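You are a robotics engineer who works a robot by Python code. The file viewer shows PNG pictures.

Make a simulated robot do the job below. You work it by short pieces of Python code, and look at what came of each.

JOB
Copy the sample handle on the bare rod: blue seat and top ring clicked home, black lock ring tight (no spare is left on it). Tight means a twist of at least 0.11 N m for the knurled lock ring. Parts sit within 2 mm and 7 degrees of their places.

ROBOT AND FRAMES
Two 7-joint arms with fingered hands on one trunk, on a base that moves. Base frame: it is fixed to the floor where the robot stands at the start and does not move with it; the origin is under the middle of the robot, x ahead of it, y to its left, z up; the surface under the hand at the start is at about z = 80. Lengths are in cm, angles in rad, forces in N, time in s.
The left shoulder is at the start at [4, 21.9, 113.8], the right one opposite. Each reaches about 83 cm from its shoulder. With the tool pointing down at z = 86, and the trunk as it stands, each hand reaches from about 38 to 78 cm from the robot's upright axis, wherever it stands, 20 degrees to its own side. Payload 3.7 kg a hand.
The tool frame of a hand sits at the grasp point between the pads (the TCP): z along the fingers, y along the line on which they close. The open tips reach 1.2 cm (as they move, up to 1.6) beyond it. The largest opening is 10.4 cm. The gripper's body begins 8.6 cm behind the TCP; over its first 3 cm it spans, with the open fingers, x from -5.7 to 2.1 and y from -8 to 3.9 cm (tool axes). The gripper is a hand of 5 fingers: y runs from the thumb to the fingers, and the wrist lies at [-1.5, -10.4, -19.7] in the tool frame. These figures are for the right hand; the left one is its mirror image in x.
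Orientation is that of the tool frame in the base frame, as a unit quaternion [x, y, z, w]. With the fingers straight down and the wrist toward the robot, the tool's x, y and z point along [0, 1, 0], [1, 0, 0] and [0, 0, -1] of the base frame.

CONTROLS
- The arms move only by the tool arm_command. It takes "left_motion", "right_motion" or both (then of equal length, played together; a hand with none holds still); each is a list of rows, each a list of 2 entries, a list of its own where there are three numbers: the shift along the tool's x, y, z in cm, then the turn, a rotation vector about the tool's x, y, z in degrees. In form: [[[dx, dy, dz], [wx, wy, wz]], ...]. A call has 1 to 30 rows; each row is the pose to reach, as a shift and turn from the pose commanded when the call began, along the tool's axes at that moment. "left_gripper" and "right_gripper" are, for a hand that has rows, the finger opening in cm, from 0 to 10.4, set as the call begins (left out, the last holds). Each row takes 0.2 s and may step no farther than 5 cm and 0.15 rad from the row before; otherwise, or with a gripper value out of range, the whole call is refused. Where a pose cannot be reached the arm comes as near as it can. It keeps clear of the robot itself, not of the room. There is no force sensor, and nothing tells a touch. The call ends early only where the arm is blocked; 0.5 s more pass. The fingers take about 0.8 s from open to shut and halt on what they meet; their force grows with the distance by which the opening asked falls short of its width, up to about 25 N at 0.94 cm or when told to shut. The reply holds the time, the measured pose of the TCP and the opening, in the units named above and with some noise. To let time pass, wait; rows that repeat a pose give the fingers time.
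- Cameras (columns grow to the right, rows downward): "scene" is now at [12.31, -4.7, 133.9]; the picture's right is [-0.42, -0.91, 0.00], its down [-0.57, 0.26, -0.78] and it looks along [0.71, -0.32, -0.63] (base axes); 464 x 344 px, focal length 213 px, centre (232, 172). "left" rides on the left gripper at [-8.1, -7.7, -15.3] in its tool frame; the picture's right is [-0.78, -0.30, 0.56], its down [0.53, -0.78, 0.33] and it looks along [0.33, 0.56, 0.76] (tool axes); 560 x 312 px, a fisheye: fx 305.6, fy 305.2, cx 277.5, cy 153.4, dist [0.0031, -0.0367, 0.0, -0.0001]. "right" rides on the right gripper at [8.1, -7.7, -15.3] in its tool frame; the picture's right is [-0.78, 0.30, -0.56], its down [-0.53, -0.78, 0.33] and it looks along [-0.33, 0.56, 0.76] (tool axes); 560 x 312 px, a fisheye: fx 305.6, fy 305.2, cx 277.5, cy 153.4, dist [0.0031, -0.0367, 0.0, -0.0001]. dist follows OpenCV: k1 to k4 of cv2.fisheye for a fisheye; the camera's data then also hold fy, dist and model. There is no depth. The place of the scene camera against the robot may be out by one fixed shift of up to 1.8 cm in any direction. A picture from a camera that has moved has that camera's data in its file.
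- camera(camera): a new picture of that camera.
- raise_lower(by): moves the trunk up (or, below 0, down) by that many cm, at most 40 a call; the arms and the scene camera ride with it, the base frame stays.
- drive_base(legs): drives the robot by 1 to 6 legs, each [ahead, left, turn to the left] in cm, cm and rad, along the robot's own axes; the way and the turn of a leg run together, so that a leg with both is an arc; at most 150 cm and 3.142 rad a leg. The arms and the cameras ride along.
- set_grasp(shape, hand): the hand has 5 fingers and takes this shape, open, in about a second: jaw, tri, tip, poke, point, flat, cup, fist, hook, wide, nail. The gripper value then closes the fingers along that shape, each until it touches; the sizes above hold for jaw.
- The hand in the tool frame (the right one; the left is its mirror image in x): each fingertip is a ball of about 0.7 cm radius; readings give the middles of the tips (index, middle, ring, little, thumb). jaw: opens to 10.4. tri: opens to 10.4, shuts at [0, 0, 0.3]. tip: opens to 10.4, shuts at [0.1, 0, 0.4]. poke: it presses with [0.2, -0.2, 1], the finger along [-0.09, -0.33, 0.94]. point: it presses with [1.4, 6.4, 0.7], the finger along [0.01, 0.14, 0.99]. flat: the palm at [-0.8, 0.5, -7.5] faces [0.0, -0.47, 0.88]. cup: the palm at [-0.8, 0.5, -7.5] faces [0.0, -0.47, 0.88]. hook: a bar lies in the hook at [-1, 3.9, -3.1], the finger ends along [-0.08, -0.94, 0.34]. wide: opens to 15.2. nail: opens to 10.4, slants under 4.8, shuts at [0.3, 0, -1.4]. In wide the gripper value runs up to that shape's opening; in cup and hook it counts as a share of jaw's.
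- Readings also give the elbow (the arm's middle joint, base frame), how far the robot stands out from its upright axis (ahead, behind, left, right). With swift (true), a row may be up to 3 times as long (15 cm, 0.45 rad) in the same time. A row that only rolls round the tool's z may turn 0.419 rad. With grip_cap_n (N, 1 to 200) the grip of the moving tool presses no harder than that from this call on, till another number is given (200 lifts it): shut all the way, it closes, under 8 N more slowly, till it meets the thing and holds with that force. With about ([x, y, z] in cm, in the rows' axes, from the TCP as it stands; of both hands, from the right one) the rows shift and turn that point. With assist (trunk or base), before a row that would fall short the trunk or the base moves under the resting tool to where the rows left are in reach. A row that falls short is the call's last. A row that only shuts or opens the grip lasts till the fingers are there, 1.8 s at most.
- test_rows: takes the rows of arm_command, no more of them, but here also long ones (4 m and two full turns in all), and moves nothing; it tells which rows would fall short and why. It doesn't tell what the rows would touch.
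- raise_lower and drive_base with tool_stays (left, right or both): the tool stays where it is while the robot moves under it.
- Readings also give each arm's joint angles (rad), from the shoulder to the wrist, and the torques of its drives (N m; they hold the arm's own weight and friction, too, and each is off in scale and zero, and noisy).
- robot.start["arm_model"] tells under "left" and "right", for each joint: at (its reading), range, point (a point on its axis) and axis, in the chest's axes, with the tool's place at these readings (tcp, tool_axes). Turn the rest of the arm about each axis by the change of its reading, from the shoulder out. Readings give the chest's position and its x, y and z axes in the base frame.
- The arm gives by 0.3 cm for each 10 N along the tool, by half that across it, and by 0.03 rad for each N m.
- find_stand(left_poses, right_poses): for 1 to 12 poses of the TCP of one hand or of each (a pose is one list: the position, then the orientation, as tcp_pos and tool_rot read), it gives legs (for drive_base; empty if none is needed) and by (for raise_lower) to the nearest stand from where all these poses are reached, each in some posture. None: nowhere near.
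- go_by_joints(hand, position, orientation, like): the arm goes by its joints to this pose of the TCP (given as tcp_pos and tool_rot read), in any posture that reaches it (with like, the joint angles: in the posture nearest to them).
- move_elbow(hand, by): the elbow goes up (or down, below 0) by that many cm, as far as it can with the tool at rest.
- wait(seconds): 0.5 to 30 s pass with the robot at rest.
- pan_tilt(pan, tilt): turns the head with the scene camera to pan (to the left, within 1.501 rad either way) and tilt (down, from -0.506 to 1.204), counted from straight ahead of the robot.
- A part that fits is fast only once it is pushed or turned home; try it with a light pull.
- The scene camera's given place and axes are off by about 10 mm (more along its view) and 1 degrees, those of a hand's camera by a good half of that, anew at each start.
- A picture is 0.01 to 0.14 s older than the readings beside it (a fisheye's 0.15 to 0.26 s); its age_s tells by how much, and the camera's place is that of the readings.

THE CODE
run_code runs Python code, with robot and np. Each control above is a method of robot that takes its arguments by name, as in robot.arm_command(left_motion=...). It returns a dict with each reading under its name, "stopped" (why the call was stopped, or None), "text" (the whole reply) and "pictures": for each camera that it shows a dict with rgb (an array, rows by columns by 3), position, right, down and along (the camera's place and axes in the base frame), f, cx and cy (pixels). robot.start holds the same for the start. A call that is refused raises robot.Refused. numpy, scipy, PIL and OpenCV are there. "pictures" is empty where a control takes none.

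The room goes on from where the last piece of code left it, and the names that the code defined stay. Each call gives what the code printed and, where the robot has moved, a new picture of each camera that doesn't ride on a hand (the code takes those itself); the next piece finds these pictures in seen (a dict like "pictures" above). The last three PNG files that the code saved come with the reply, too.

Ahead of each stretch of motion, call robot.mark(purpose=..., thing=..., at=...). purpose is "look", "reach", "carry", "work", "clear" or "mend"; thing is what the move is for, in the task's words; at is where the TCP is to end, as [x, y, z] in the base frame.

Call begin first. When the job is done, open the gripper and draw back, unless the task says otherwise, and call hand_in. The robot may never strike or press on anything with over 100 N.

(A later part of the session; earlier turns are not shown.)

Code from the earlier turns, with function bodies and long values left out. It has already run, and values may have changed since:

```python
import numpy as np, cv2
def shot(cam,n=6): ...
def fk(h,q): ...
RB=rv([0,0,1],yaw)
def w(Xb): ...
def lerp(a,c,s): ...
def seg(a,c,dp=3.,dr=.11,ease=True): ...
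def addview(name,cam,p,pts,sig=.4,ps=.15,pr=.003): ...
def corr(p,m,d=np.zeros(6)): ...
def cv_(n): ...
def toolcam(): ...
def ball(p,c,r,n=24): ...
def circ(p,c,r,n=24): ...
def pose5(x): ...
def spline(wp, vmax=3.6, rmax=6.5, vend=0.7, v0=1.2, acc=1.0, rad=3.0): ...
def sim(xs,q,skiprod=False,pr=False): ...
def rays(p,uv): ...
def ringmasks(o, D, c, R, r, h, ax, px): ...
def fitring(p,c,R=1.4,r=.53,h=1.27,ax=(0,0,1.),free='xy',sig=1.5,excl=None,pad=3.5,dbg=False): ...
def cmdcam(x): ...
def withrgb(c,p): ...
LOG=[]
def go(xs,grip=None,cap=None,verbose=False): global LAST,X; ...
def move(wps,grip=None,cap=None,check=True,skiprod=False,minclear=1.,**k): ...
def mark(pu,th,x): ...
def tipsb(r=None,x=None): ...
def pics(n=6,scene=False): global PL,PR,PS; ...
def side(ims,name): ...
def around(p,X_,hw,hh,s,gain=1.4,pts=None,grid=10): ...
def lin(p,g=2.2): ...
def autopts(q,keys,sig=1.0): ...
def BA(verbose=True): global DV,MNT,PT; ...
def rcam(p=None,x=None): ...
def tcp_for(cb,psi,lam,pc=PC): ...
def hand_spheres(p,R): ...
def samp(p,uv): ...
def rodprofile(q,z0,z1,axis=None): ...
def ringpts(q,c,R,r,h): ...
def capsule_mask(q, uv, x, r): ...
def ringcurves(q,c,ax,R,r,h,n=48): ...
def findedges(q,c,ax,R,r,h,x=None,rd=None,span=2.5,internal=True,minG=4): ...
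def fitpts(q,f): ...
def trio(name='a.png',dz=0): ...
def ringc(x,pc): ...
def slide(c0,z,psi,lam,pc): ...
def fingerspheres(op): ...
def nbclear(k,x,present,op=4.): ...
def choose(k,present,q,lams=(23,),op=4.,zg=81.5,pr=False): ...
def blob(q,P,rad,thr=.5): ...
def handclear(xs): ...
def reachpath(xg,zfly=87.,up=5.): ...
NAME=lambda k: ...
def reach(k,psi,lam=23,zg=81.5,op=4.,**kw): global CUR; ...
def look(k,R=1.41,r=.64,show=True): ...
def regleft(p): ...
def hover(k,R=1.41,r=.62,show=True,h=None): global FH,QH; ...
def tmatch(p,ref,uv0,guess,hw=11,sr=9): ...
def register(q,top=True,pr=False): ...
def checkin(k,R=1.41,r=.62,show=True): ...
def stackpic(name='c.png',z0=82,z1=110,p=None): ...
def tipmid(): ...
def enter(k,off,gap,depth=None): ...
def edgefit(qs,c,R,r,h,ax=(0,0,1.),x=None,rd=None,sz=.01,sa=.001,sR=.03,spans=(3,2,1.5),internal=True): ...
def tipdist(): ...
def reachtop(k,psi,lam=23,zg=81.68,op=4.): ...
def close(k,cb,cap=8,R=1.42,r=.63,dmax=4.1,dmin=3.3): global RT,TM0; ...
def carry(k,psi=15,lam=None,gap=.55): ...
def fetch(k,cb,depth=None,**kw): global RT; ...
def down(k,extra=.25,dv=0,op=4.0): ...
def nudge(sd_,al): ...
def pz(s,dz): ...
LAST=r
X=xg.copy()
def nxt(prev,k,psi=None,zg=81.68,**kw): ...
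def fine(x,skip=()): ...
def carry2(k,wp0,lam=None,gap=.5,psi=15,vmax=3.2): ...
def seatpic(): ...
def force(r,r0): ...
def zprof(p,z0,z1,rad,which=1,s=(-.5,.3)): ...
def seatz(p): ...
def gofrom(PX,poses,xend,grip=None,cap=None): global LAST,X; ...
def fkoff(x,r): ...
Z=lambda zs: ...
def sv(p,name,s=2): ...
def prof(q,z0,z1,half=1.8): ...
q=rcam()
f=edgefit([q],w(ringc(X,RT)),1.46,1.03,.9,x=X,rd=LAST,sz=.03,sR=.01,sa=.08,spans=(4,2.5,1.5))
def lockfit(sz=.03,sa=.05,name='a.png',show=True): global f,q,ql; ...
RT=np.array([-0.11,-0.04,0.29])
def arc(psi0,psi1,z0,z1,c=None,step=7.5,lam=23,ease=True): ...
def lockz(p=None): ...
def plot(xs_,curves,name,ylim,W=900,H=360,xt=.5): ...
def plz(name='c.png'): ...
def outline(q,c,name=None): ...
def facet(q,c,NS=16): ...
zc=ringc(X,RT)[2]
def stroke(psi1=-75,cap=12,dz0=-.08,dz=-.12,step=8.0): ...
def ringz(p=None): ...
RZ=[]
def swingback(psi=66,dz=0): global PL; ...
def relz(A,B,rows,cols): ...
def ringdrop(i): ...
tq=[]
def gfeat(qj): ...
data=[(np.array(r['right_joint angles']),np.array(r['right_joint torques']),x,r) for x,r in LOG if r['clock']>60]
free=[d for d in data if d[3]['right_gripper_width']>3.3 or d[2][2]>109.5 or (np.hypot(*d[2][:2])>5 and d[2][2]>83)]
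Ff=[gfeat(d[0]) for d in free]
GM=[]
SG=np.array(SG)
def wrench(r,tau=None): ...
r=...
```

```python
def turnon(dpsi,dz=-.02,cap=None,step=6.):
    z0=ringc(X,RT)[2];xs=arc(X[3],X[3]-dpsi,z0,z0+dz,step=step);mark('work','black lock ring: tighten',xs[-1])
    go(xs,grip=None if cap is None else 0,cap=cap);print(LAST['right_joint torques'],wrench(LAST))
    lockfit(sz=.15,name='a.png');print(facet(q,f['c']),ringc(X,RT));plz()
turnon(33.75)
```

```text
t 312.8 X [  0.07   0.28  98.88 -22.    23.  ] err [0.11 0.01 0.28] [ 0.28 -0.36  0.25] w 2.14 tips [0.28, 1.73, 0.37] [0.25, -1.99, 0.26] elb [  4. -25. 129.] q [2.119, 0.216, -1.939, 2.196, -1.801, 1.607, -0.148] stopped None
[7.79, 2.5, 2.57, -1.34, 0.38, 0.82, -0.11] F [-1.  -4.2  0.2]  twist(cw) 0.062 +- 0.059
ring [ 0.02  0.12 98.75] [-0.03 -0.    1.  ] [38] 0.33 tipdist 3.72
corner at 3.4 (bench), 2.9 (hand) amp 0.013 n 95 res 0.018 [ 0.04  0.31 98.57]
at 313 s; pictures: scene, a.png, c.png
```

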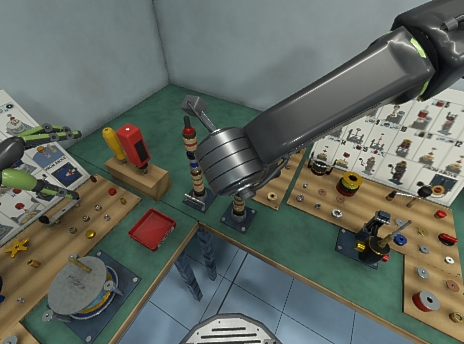

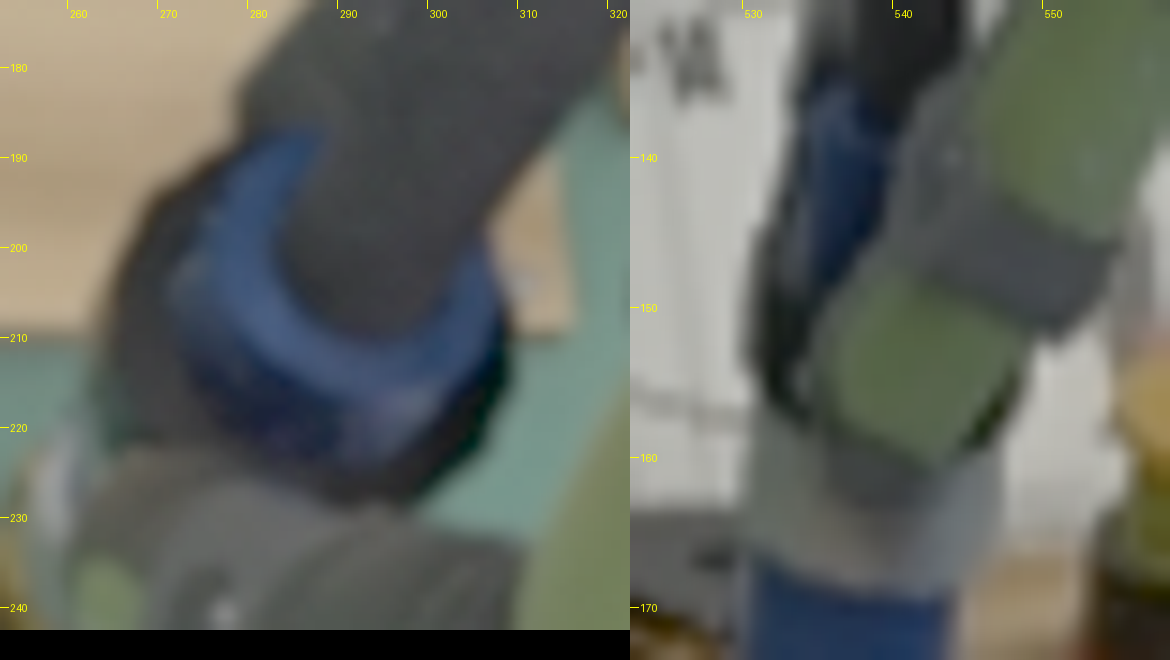

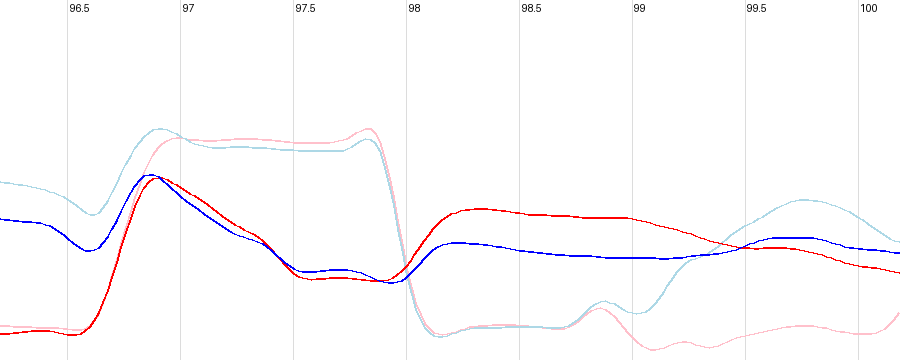

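```python
turnon(56.25,dz=-.03,step=7.5)
```

```text
t 315.0 X [  0.04   0.27  98.85 -78.25  23.  ] err [0.32 0.02 0.18] [-0.3  -0.71 -0.11] w 2.11 tips [0.28, 1.73, 0.37] [0.11, -1.95, 0.33] elb [  2. -17. 125.] q [1.955, -0.038, -1.871, 1.641, -1.304, 1.997, 0.464] stopped None
[8.93, 2.26, 3.94, -0.94, 1.01, 0.51, -0.06] F [-4.2 -1.9  0.3]  twist(cw) 0.125 +- 0.058
ring [-0.21  0.22 98.72] [-0.    0.02  1.  ] [47] 0.26 tipdist 3.68
corner at 14.8 (bench), 3.1 (hand) amp 0.017 n 94 res 0.013 [ 0.04  0.31 98.54]
at 315 s; pictures: scene, a.png, c.png
```

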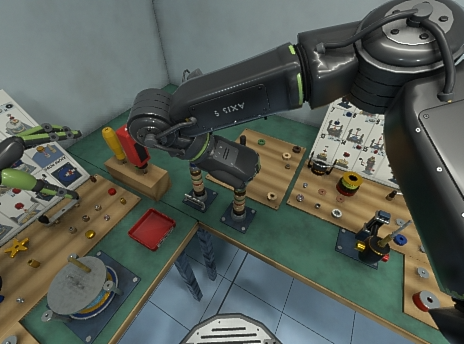

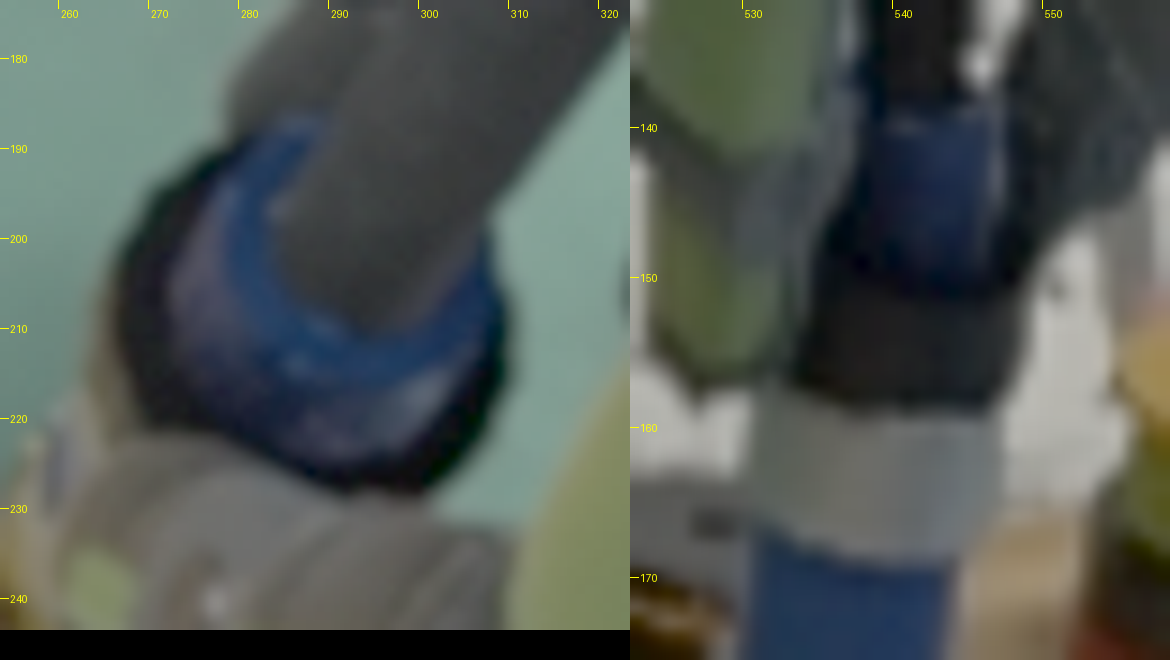

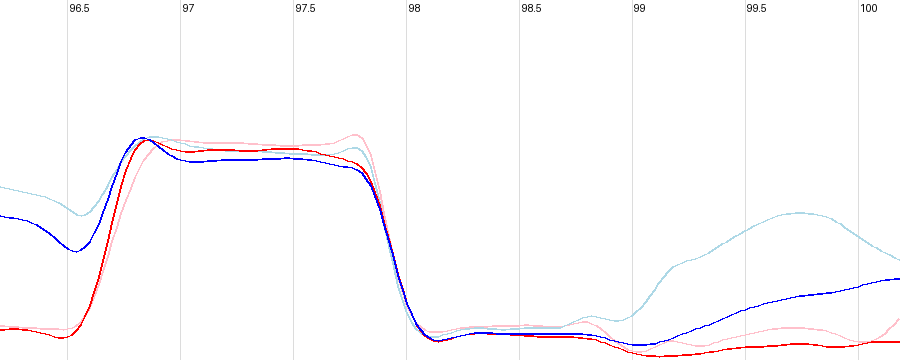

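```python
RT=np.array([0.02,-0.06,0.34]);C0=np.array([0.05,0.29,zc])
z0=ringc(X,RT)[2];print(z0);swingback(68,dz=98.58-z0);print(wrench(LAST));W0=LAST
```

```text
98.54484297239595
t 320.3 X [ 0.21  0.29 98.89 68.   23.  ] err [ 0.08 -0.08  0.03] [-0.15 -0.26  0.17] w 3.96 tips [-0.03, 2.78, 0.4] [-0.04, -2.9, 0.34] elb [  7. -41. 124.] q [2.046, 0.775, -2.042, 2.077, -1.424, 0.565, -2.403] stopped None
ring [ 0.09  0.34 98.86] [ 0.01 -0.02  1.  ] [67] 0.27 tipdist 5.68
corner at 11.7 (bench), 11.2 (hand) amp 0.007 n 91 res 0.020 [ 0.05  0.29 98.58]
F [-0.4 -0.7  0.7]  twist(cw) 0.042 +- 0.060
at 320 s; pictures: scene, a.png, b.png, c.png
```

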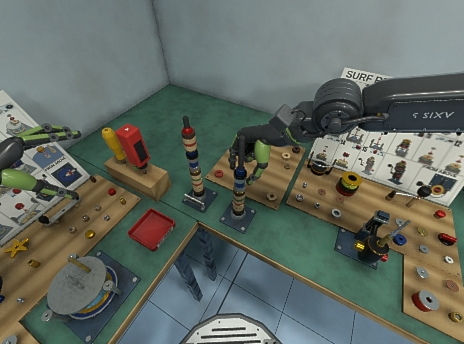

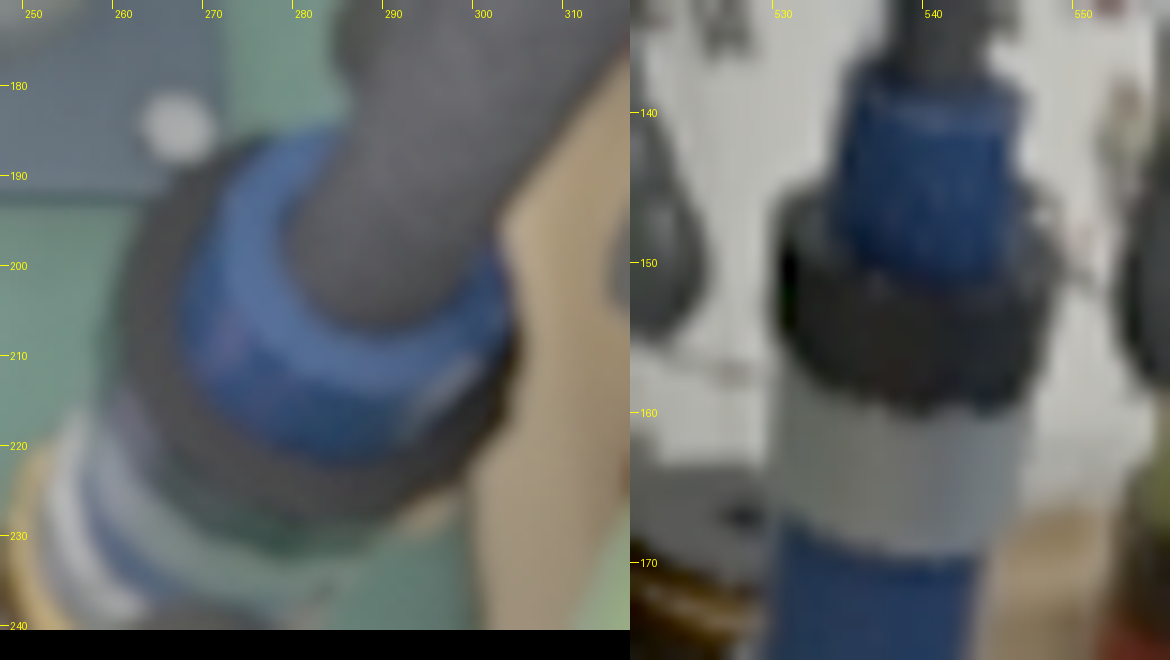

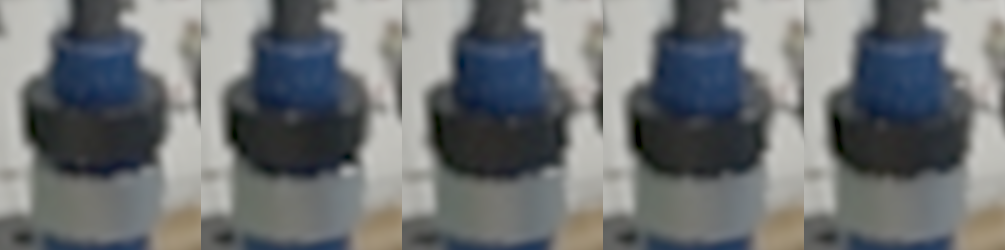

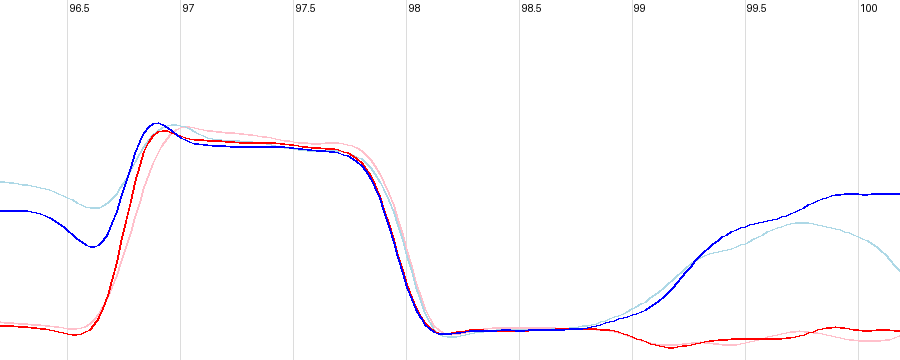

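```python
C0=np.array([0.06,0.31,zc]);stroke(68-56.25,cap=18,dz0=-.04,dz=-.03,step=7);print(wrench(LAST))
```

```text
t 324.0 X [ 0.15  0.17 98.82 11.75 23.  ] err [ 0.05 -0.1   0.17] [-0.01 -0.38  0.23] w 2.15 tips [0.02, 1.84, 0.42] [0.05, -1.89, 0.3] elb [  7. -34. 127.] q [2.101, 0.522, -1.977, 2.349, -2.108, 1.269, -0.7] stopped None
[8.19, 0.29, 3.67, -2.0, -0.77, 0.13, 0.03]
ring [ 0.12  0.29 98.73] [-0.04 -0.01  1.  ] [41] 0.25 tipdist 3.73
corner at 21.2 (bench), 9.4 (hand) amp 0.011 n 105 res 0.017 [ 0.06  0.31 98.51]
F [ 0.  -0.3  0.5]  twist(cw) 0.039 +- 0.057
at 324 s; pictures: scene, a.png, c.png
```

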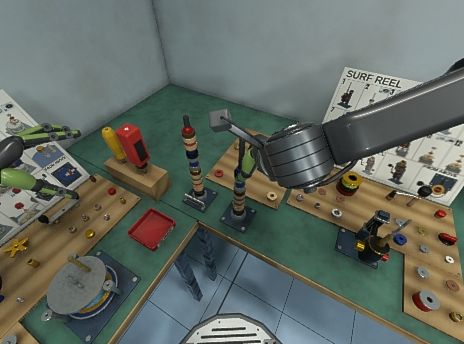

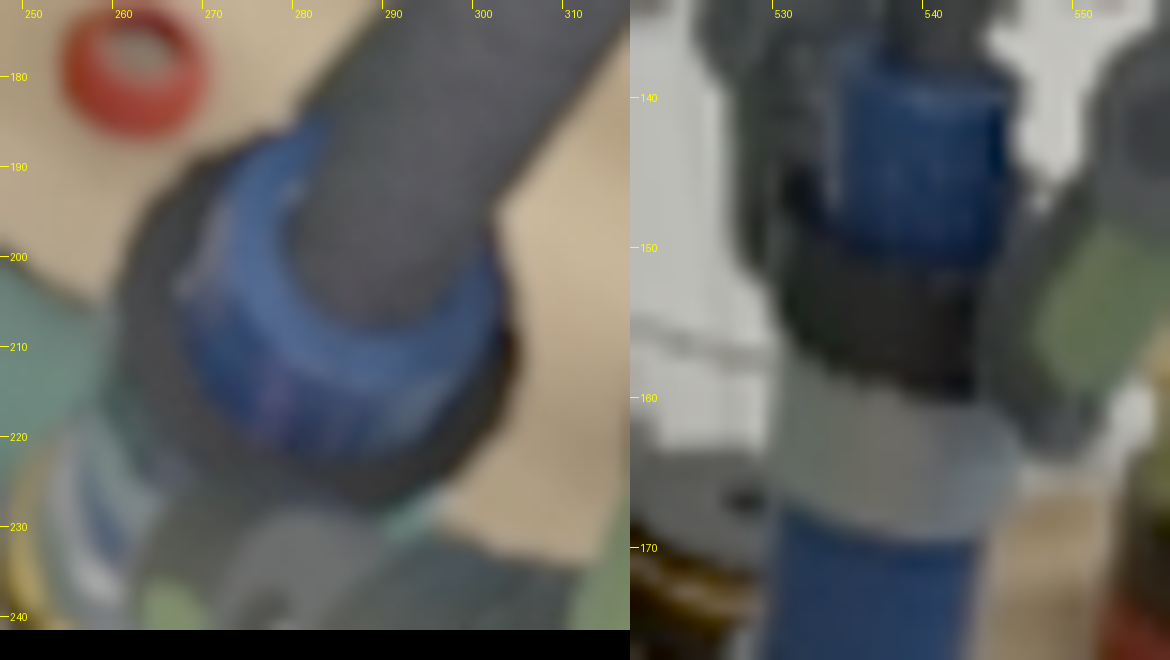

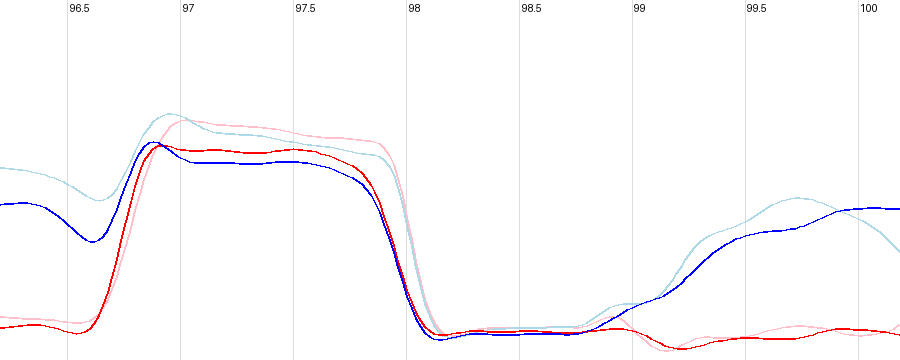

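```python
turnon(56.25,dz=-.03,step=7)
```

```text
t 326.4 X [ -0.     0.16  98.79 -44.5   23.  ] err [-0.02 -0.01  0.07] [-0.21 -0.17  0.01] w 2.12 tips [-0.08, 1.63, 0.46] [-0.02, -2.02, 0.34] elb [  3. -20. 128.] q [2.058, 0.08, -1.901, 2.0, -1.578, 1.794, 0.117] stopped None
[8.77, 2.77, 3.22, -1.91, -0.23, 0.46, -0.01] F [-0.3 -0.3  0.1]  twist(cw) 0.017 +- 0.059
ring [ 0.08  0.27 98.72] [-0.02  0.02  1.  ] [50] 0.22 tipdist 3.65
corner at 8.5 (bench), 8.0 (hand) amp 0.011 n 105 res 0.015 [ 0.06  0.31 98.48]
at 326 s; pictures: scene, a.png, c.png
```

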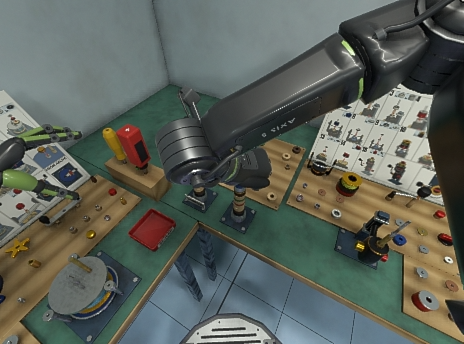

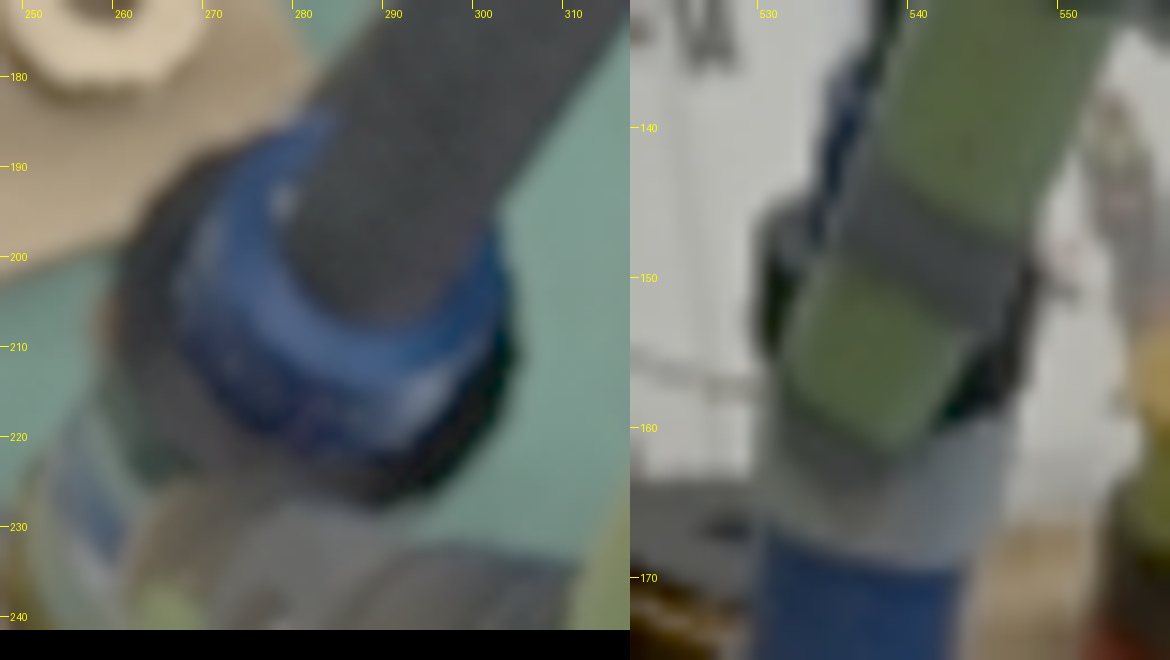

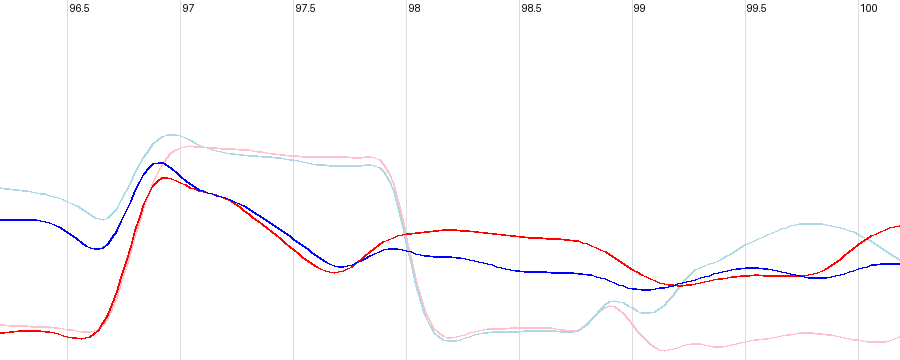

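```python
turnon(33.75,dz=-.02,step=7)
```

```text
t 328.0 X [ -0.08   0.22  98.77 -78.25  23.  ] err [-0.1   0.01  0.08] [-0.27 -0.19 -0.06] w 2.13 tips [-0.08, 1.63, 0.46] [0.08, -2.06, 0.28] elb [  2. -17. 125.] q [1.946, -0.037, -1.868, 1.649, -1.304, 1.995, 0.473] stopped None
[8.95, 2.84, 2.66, -2.24, -0.49, 0.86, 0.09] F [ 2.8 -0.2 -0.4]  twist(cw) 0.007 +- 0.058
ring [ 0.05  0.27 98.66] [-0.02  0.03  1.  ] [48] 0.22 tipdist 3.70
corner at 17.8 (bench), 6.1 (hand) amp 0.013 n 106 res 0.013 [ 0.06  0.31 98.46]
at 328 s; pictures: scene, a.png, c.png
```

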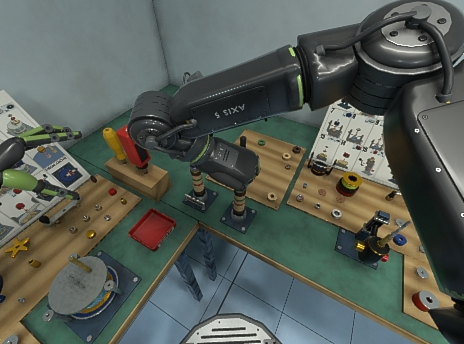

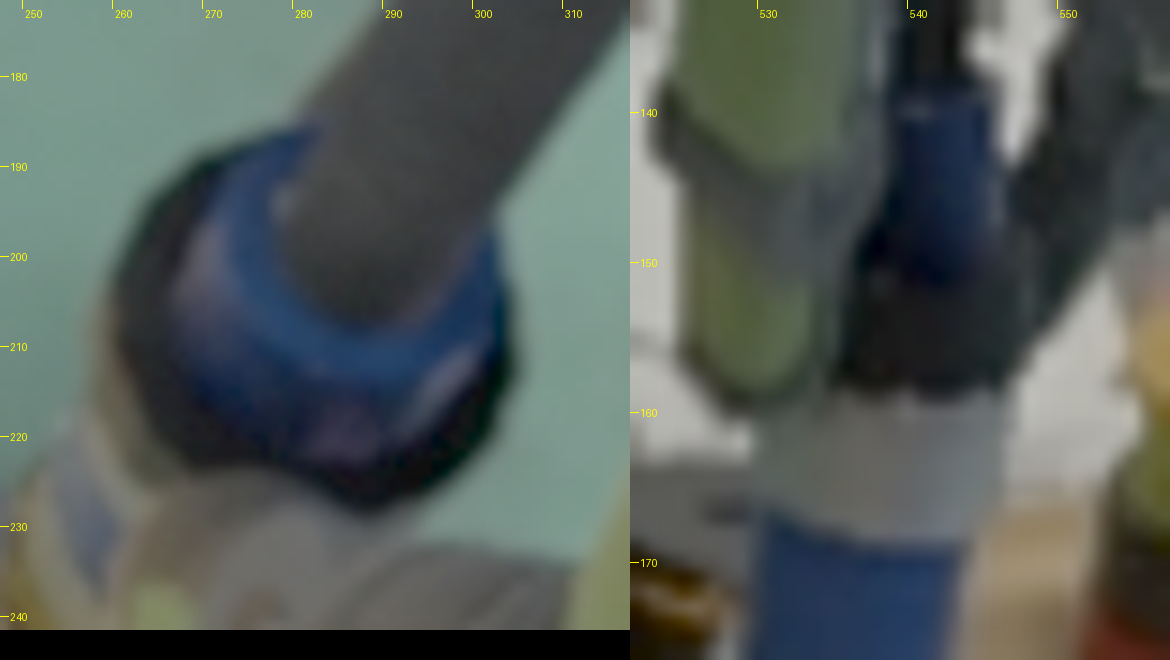

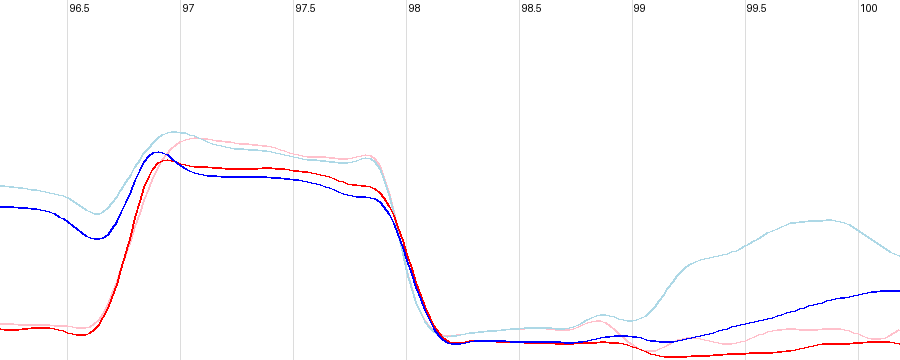

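```python
PRa=PR;PLa=PL;qa=dict(q);z0=ringc(X,RT)[2];swingback(68,dz=98.55-z0);print(wrench(LAST));W1=LAST
PR=shot('right',12);q=rcam();q['isright']=True
around(q,w([0.06,.3,97.5]),40,40,12,1.8).save('a.png');stackpic('c.png',92,102)
```

```text
t 333.4 X [ 0.22  0.31 98.86 68.   23.  ] err [0.14 0.08 0.12] [-0.05 -0.37  0.04] w 3.99 tips [0.02, 2.69, 0.36] [0.03, -2.96, 0.32] elb [  7. -41. 124.] q [2.053, 0.773, -2.051, 2.08, -1.438, 0.559, -2.386] stopped None
ring [ 0.12  0.35 98.81] [ 0.02 -0.    1.  ] [70] 0.26 tipdist 5.65
corner at 0.4 (bench), 22.4 (hand) amp 0.012 n 88 res 0.018 [ 0.06  0.31 98.55]
F [ 0.2  2.1 -1.3]  twist(cw) 0.008 +- 0.060
at 333 s; pictures: scene, b.png, a.png, c.png
```

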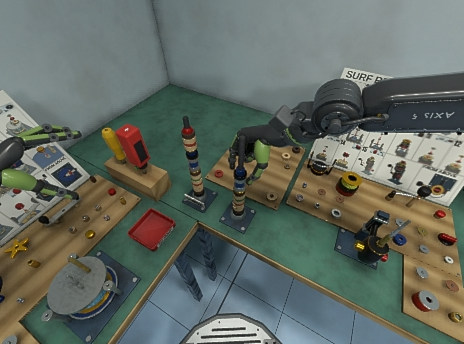

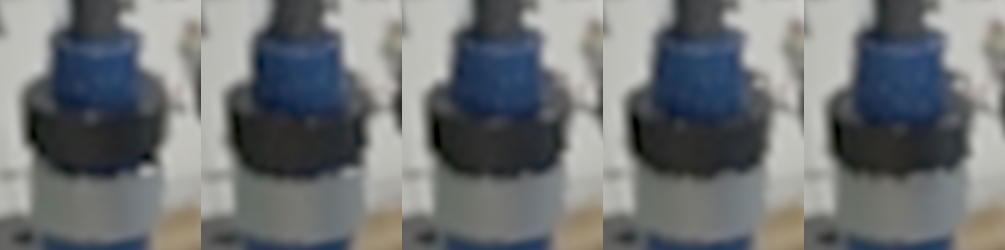

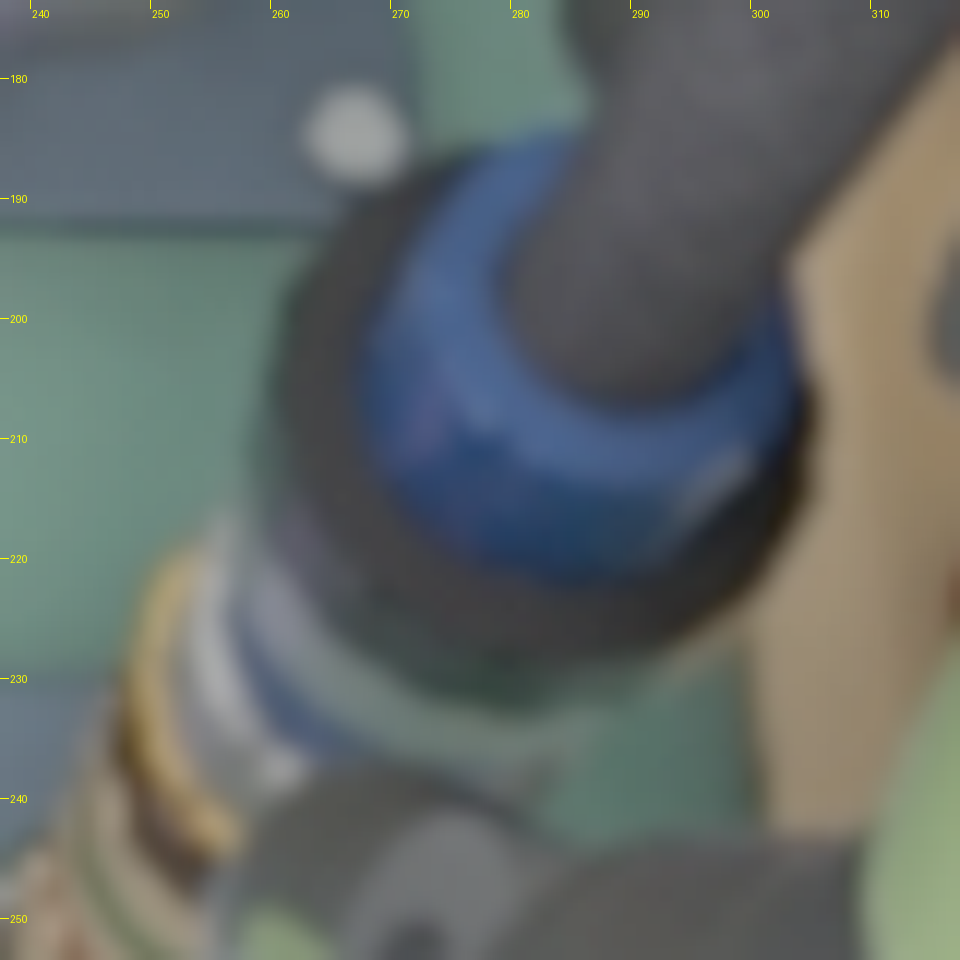

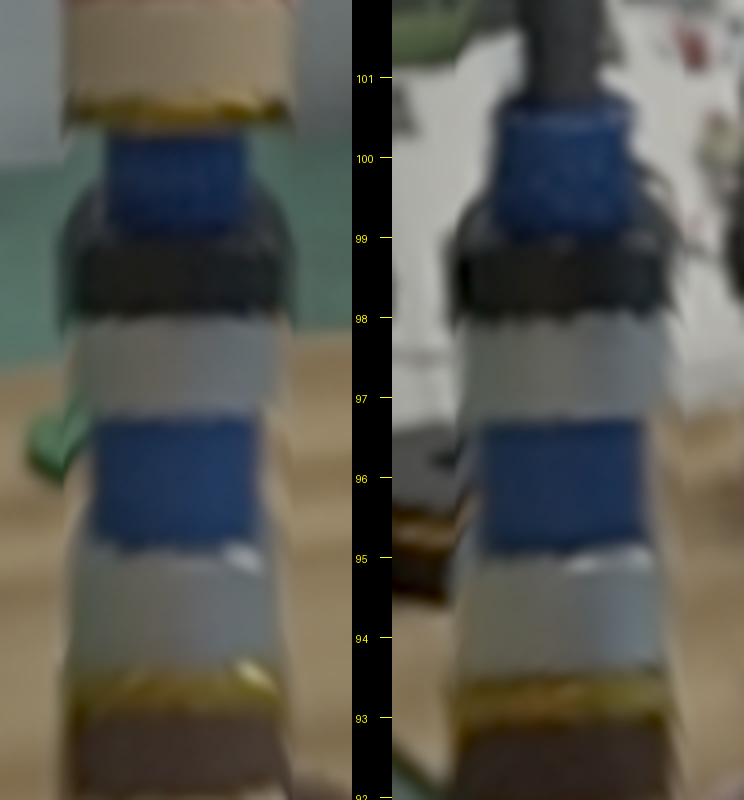

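```python
C0=np.array([0.07,0.31,zc]);stroke(68-56.25,cap=18,dz0=-.04,dz=-.03,step=7);print(wrench(LAST))
```

```text
t 337.1 X [ 0.16  0.17 98.79 11.75 23.  ] err [ 0.   -0.21  0.09] [-0.02 -0.35  0.08] w 1.96 tips [0.09, 1.74, 0.43] [0.03, -1.92, 0.31] elb [  7. -34. 128.] q [2.105, 0.517, -1.988, 2.349, -2.112, 1.264, -0.691] stopped None
[7.88, 0.03, 3.61, -1.93, -0.74, 0.18, 0.0]
ring [ 0.12  0.28 98.7 ] [-0.01 -0.01  1.  ] [42] 0.26 tipdist 3.66
corner at 12.0 (bench), 0.3 (hand) amp 0.020 n 99 res 0.010 [ 0.07  0.31 98.48]
F [ 0.1 -0.4  0.1]  twist(cw) 0.020 +- 0.057
at 337 s; pictures: scene, a.png, c.png
```

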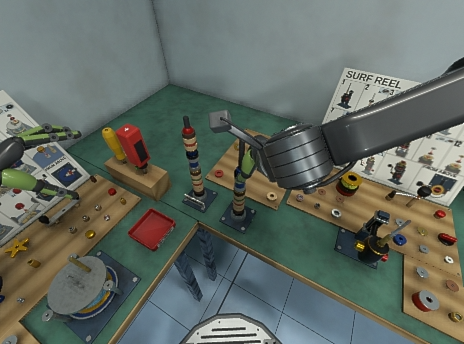

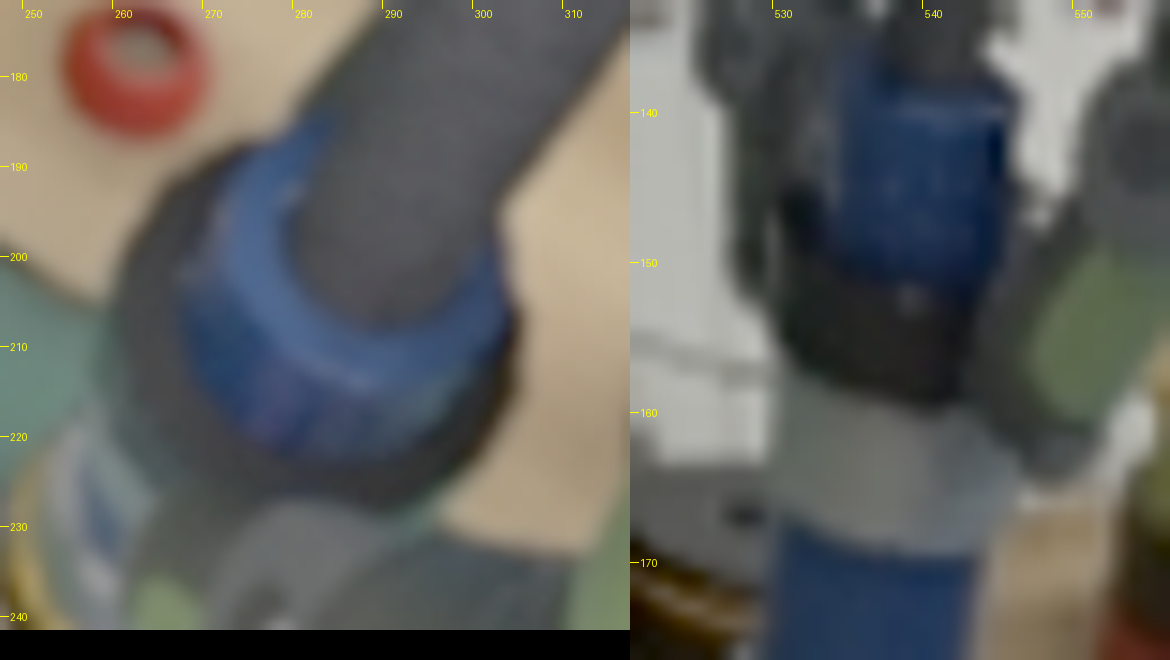

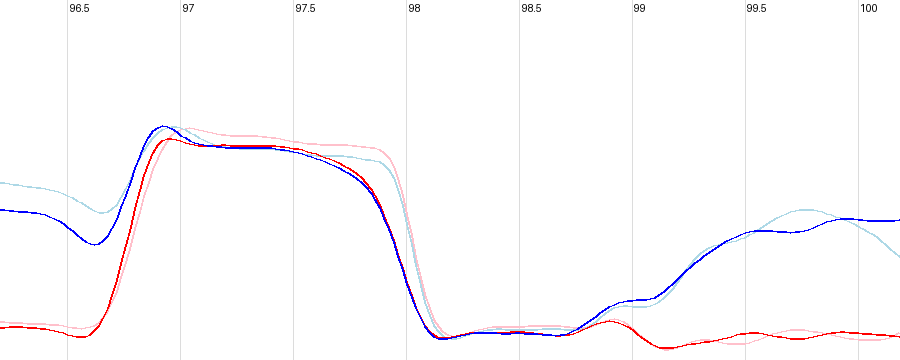

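```python
turnon(56.25,dz=-.03,step=7)
```

```text
t 339.4 X [  0.01   0.16  98.76 -44.5   23.  ] err [-0.04 -0.03  0.02] [-0.28 -0.08  0.01] w 1.92 tips [0.04, 1.75, 0.3] [0.12, -1.95, 0.3] elb [  3. -21. 128.] q [2.051, 0.087, -1.89, 2.0, -1.58, 1.805, 0.112] stopped None
[8.26, 2.04, 2.83, -1.82, -0.37, 0.75, 0.08] F [ 0.4 -0.7  0.1]  twist(cw) 0.081 +- 0.059
ring [ 0.04  0.28 98.64] [-0.02  0.01  1.  ] [44] 0.26 tipdist 3.70
corner at 0.6 (bench), 0.1 (hand) amp 0.021 n 104 res 0.014 [ 0.07  0.31 98.45]
at 339 s; pictures: scene, a.png, c.png
```

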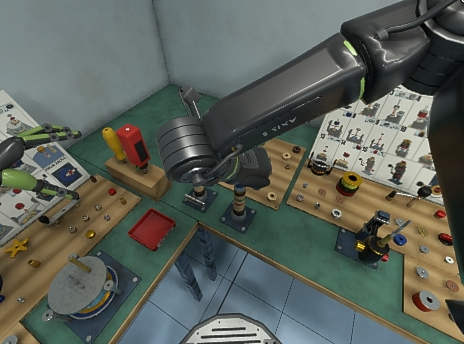

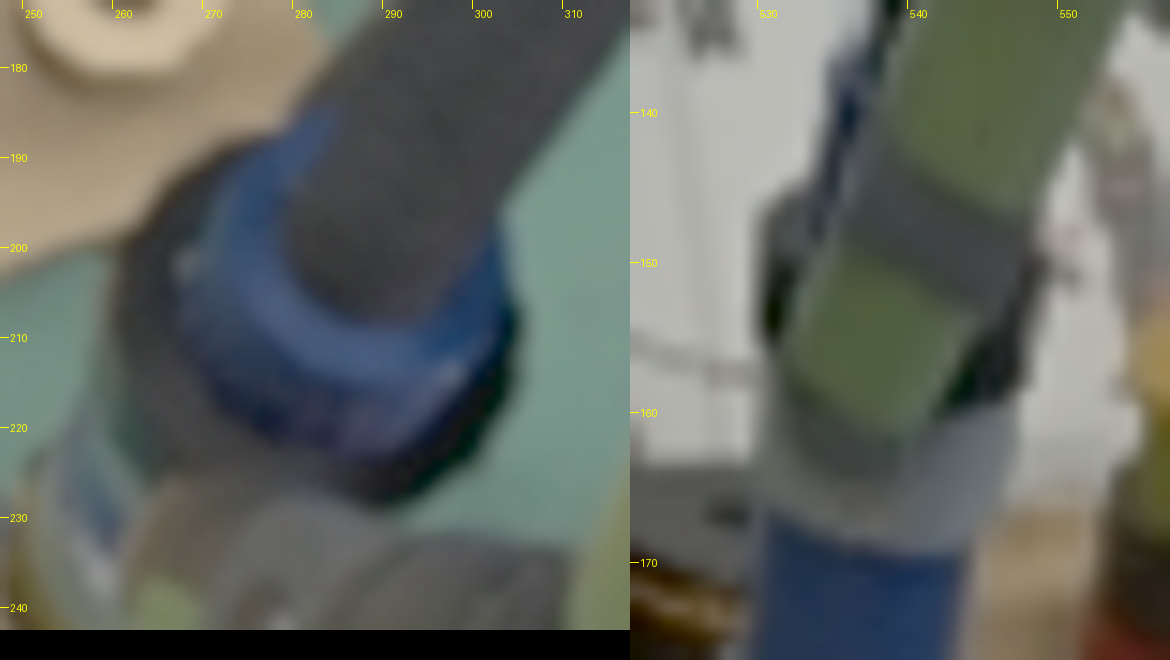

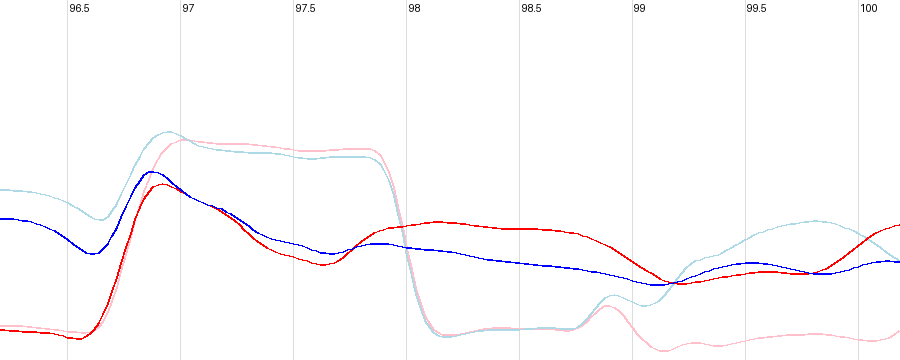

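```python
turnon(33.75,dz=-.02,step=7)
```

```text
t 340.9 X [ -0.07   0.22  98.74 -78.25  23.  ] err [ 0.01 -0.03  0.08] [-0.49 -0.25  0.49] w 1.89 tips [0.04, 1.75, 0.3] [-0.03, -2.02, 0.28] elb [  2. -17. 125.] q [1.951, -0.033, -1.868, 1.653, -1.306, 1.995, 0.463] stopped None
[9.18, 3.29, 3.0, -1.53, -0.22, 0.74, 0.04] F [ 1.4 -0.8 -0.5]  twist(cw) -0.025 +- 0.058
ring [ 0.02  0.31 98.64] [-0.01  0.01  1.  ] [48] 0.2 tipdist 3.77
corner at 12.1 (bench), 0.3 (hand) amp 0.018 n 105 res 0.016 [ 0.07  0.31 98.43]
at 341 s; pictures: scene, a.png, c.png
```

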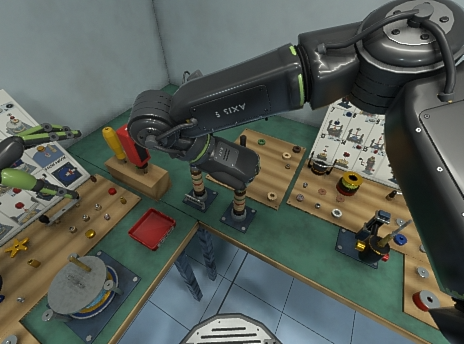

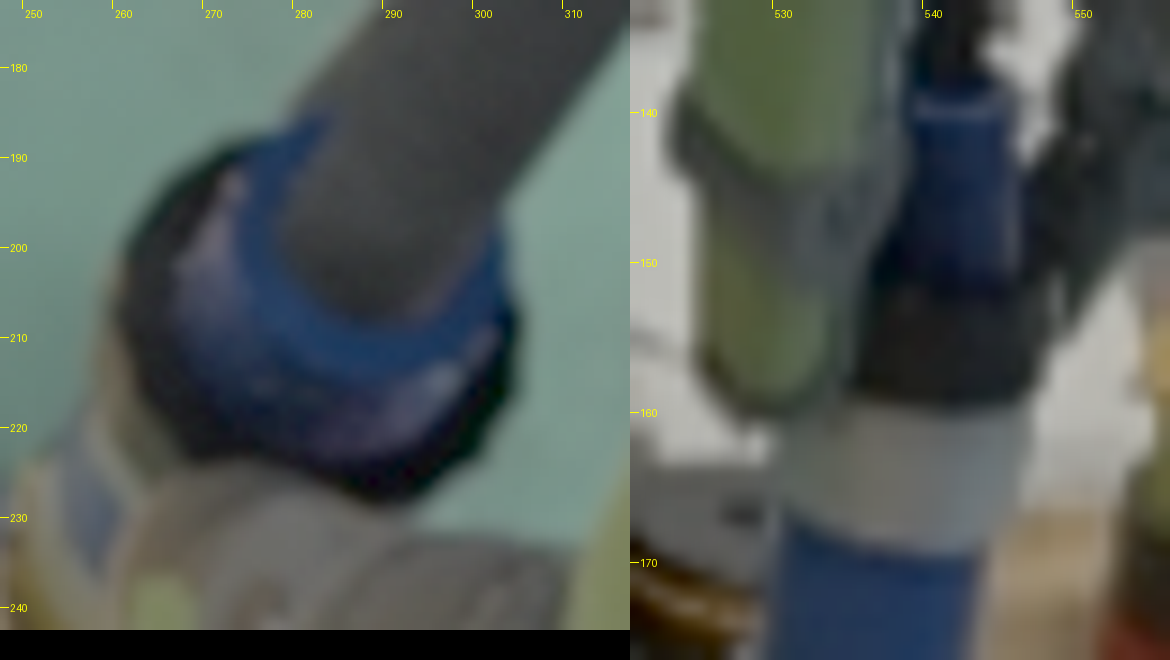

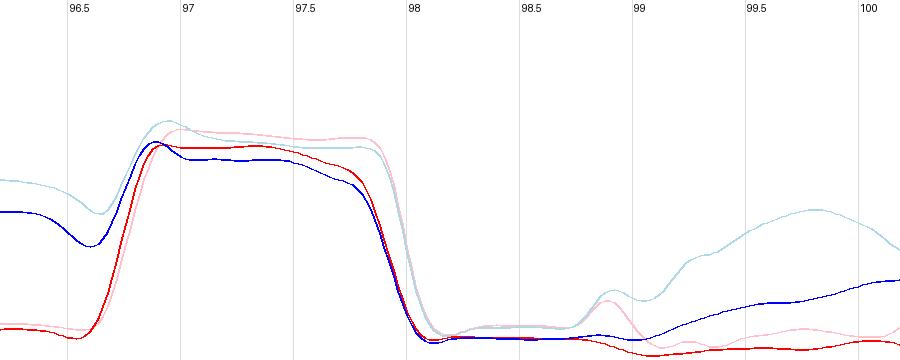

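```python
z0=ringc(X,RT)[2];swingback(68,dz=98.55-z0);print(wrench(LAST));W2=LAST
PR=shot('right',12);q=rcam();q['isright']=True;Q68=[q]
around(q,w([0.06,.3,97.5]),40,40,12,1.8).save('a.png');stackpic('c.png',92,102)
print([np.round(ringdrop(i),2) for i in range(1,len(RZ))])
```

```text
t 346.3 X [ 0.23  0.31 98.86 68.   23.  ] err [-0.02 -0.03  0.14] [ 0.21 -0.23  0.21] w 3.87 tips [0.01, 2.62, 0.49] [-0.03, -2.8, 0.31] elb [  8. -41. 124.] q [2.035, 0.778, -2.037, 2.079, -1.438, 0.564, -2.398] stopped None
ring [ 0.04  0.33 98.78] [-0.    0.01  1.  ] [63] 0.21 tipdist 5.42
corner at 11.4 (bench), 10.9 (hand) amp 0.007 n 83 res 0.015 [ 0.07  0.31 98.55]
F [-0.2 -0.2  0.3]  twist(cw) -0.008 +- 0.060
[array([ 0.04,  0.  , -0.03]), array([ 0.12, -0.03,  0.2 ]), array([ 0.17, -0.01,  0.27]), array([ 0.22, -0.05,  0.31]), array([ 0.25, -0.07,  0.43]), array([0.33, 0.44, 0.44])]
at 346 s; pictures: scene, b.png, a.png, c.png
```

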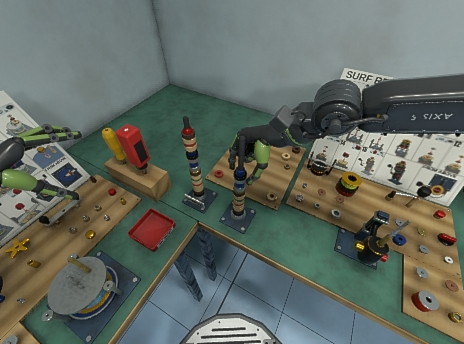

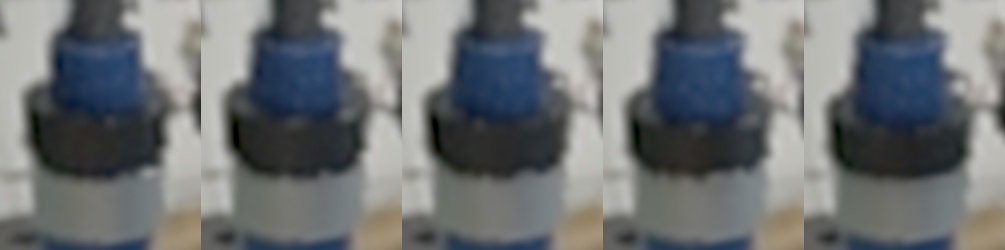

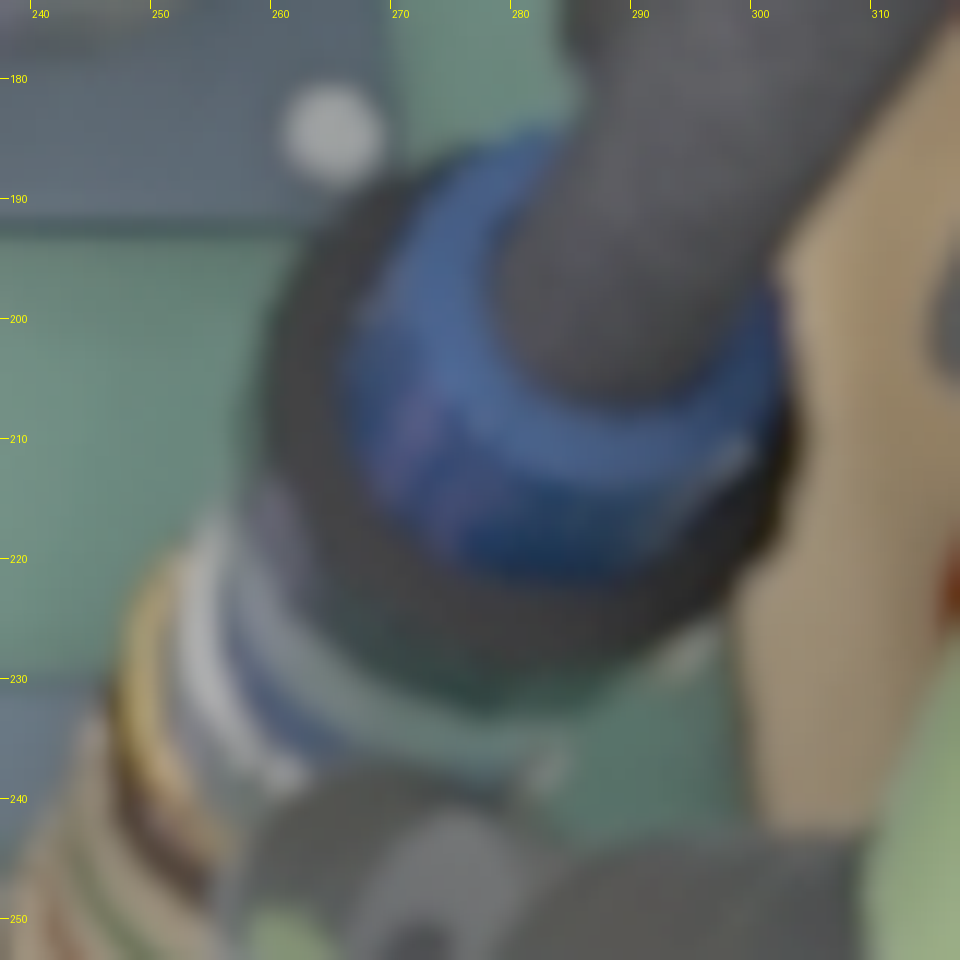

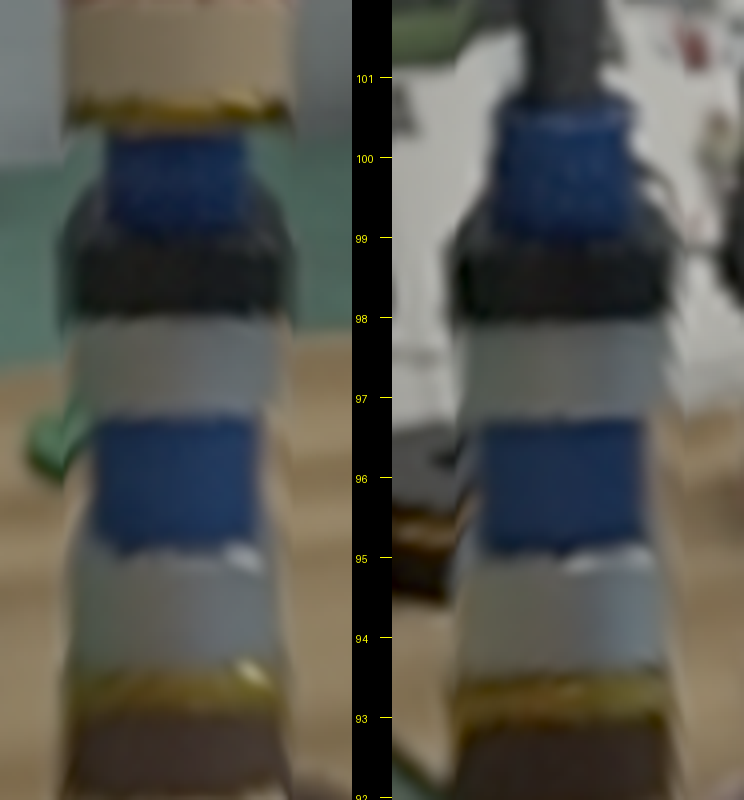

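```python
stroke(68-56.25,cap=18,dz0=-.04,dz=-.03,step=7);print(wrench(LAST))
```

```text
t 349.9 X [ 0.16  0.17 98.79 11.75 23.  ] err [ 0.09 -0.01  0.1 ] [ 0.18 -0.22  0.26] w 2.01 tips [0.02, 1.65, 0.45] [-0.25, -1.85, 0.23] elb [  7. -34. 127.] q [2.107, 0.524, -1.986, 2.349, -2.114, 1.257, -0.696] stopped None
[7.1, 0.9, 2.61, -1.63, -0.39, 0.88, 0.04]
ring [ 0.13  0.2  98.62] [-0.02 -0.02  1.  ] [42] 0.24 tipdist 3.52
corner at 16.0 (bench), 4.2 (hand) amp 0.013 n 98 res 0.009 [ 0.07  0.31 98.48]
F [ 0.9 -3.6 -0.2]  twist(cw) 0.223 +- 0.057
at 350 s; pictures: scene, a.png, c.png
```

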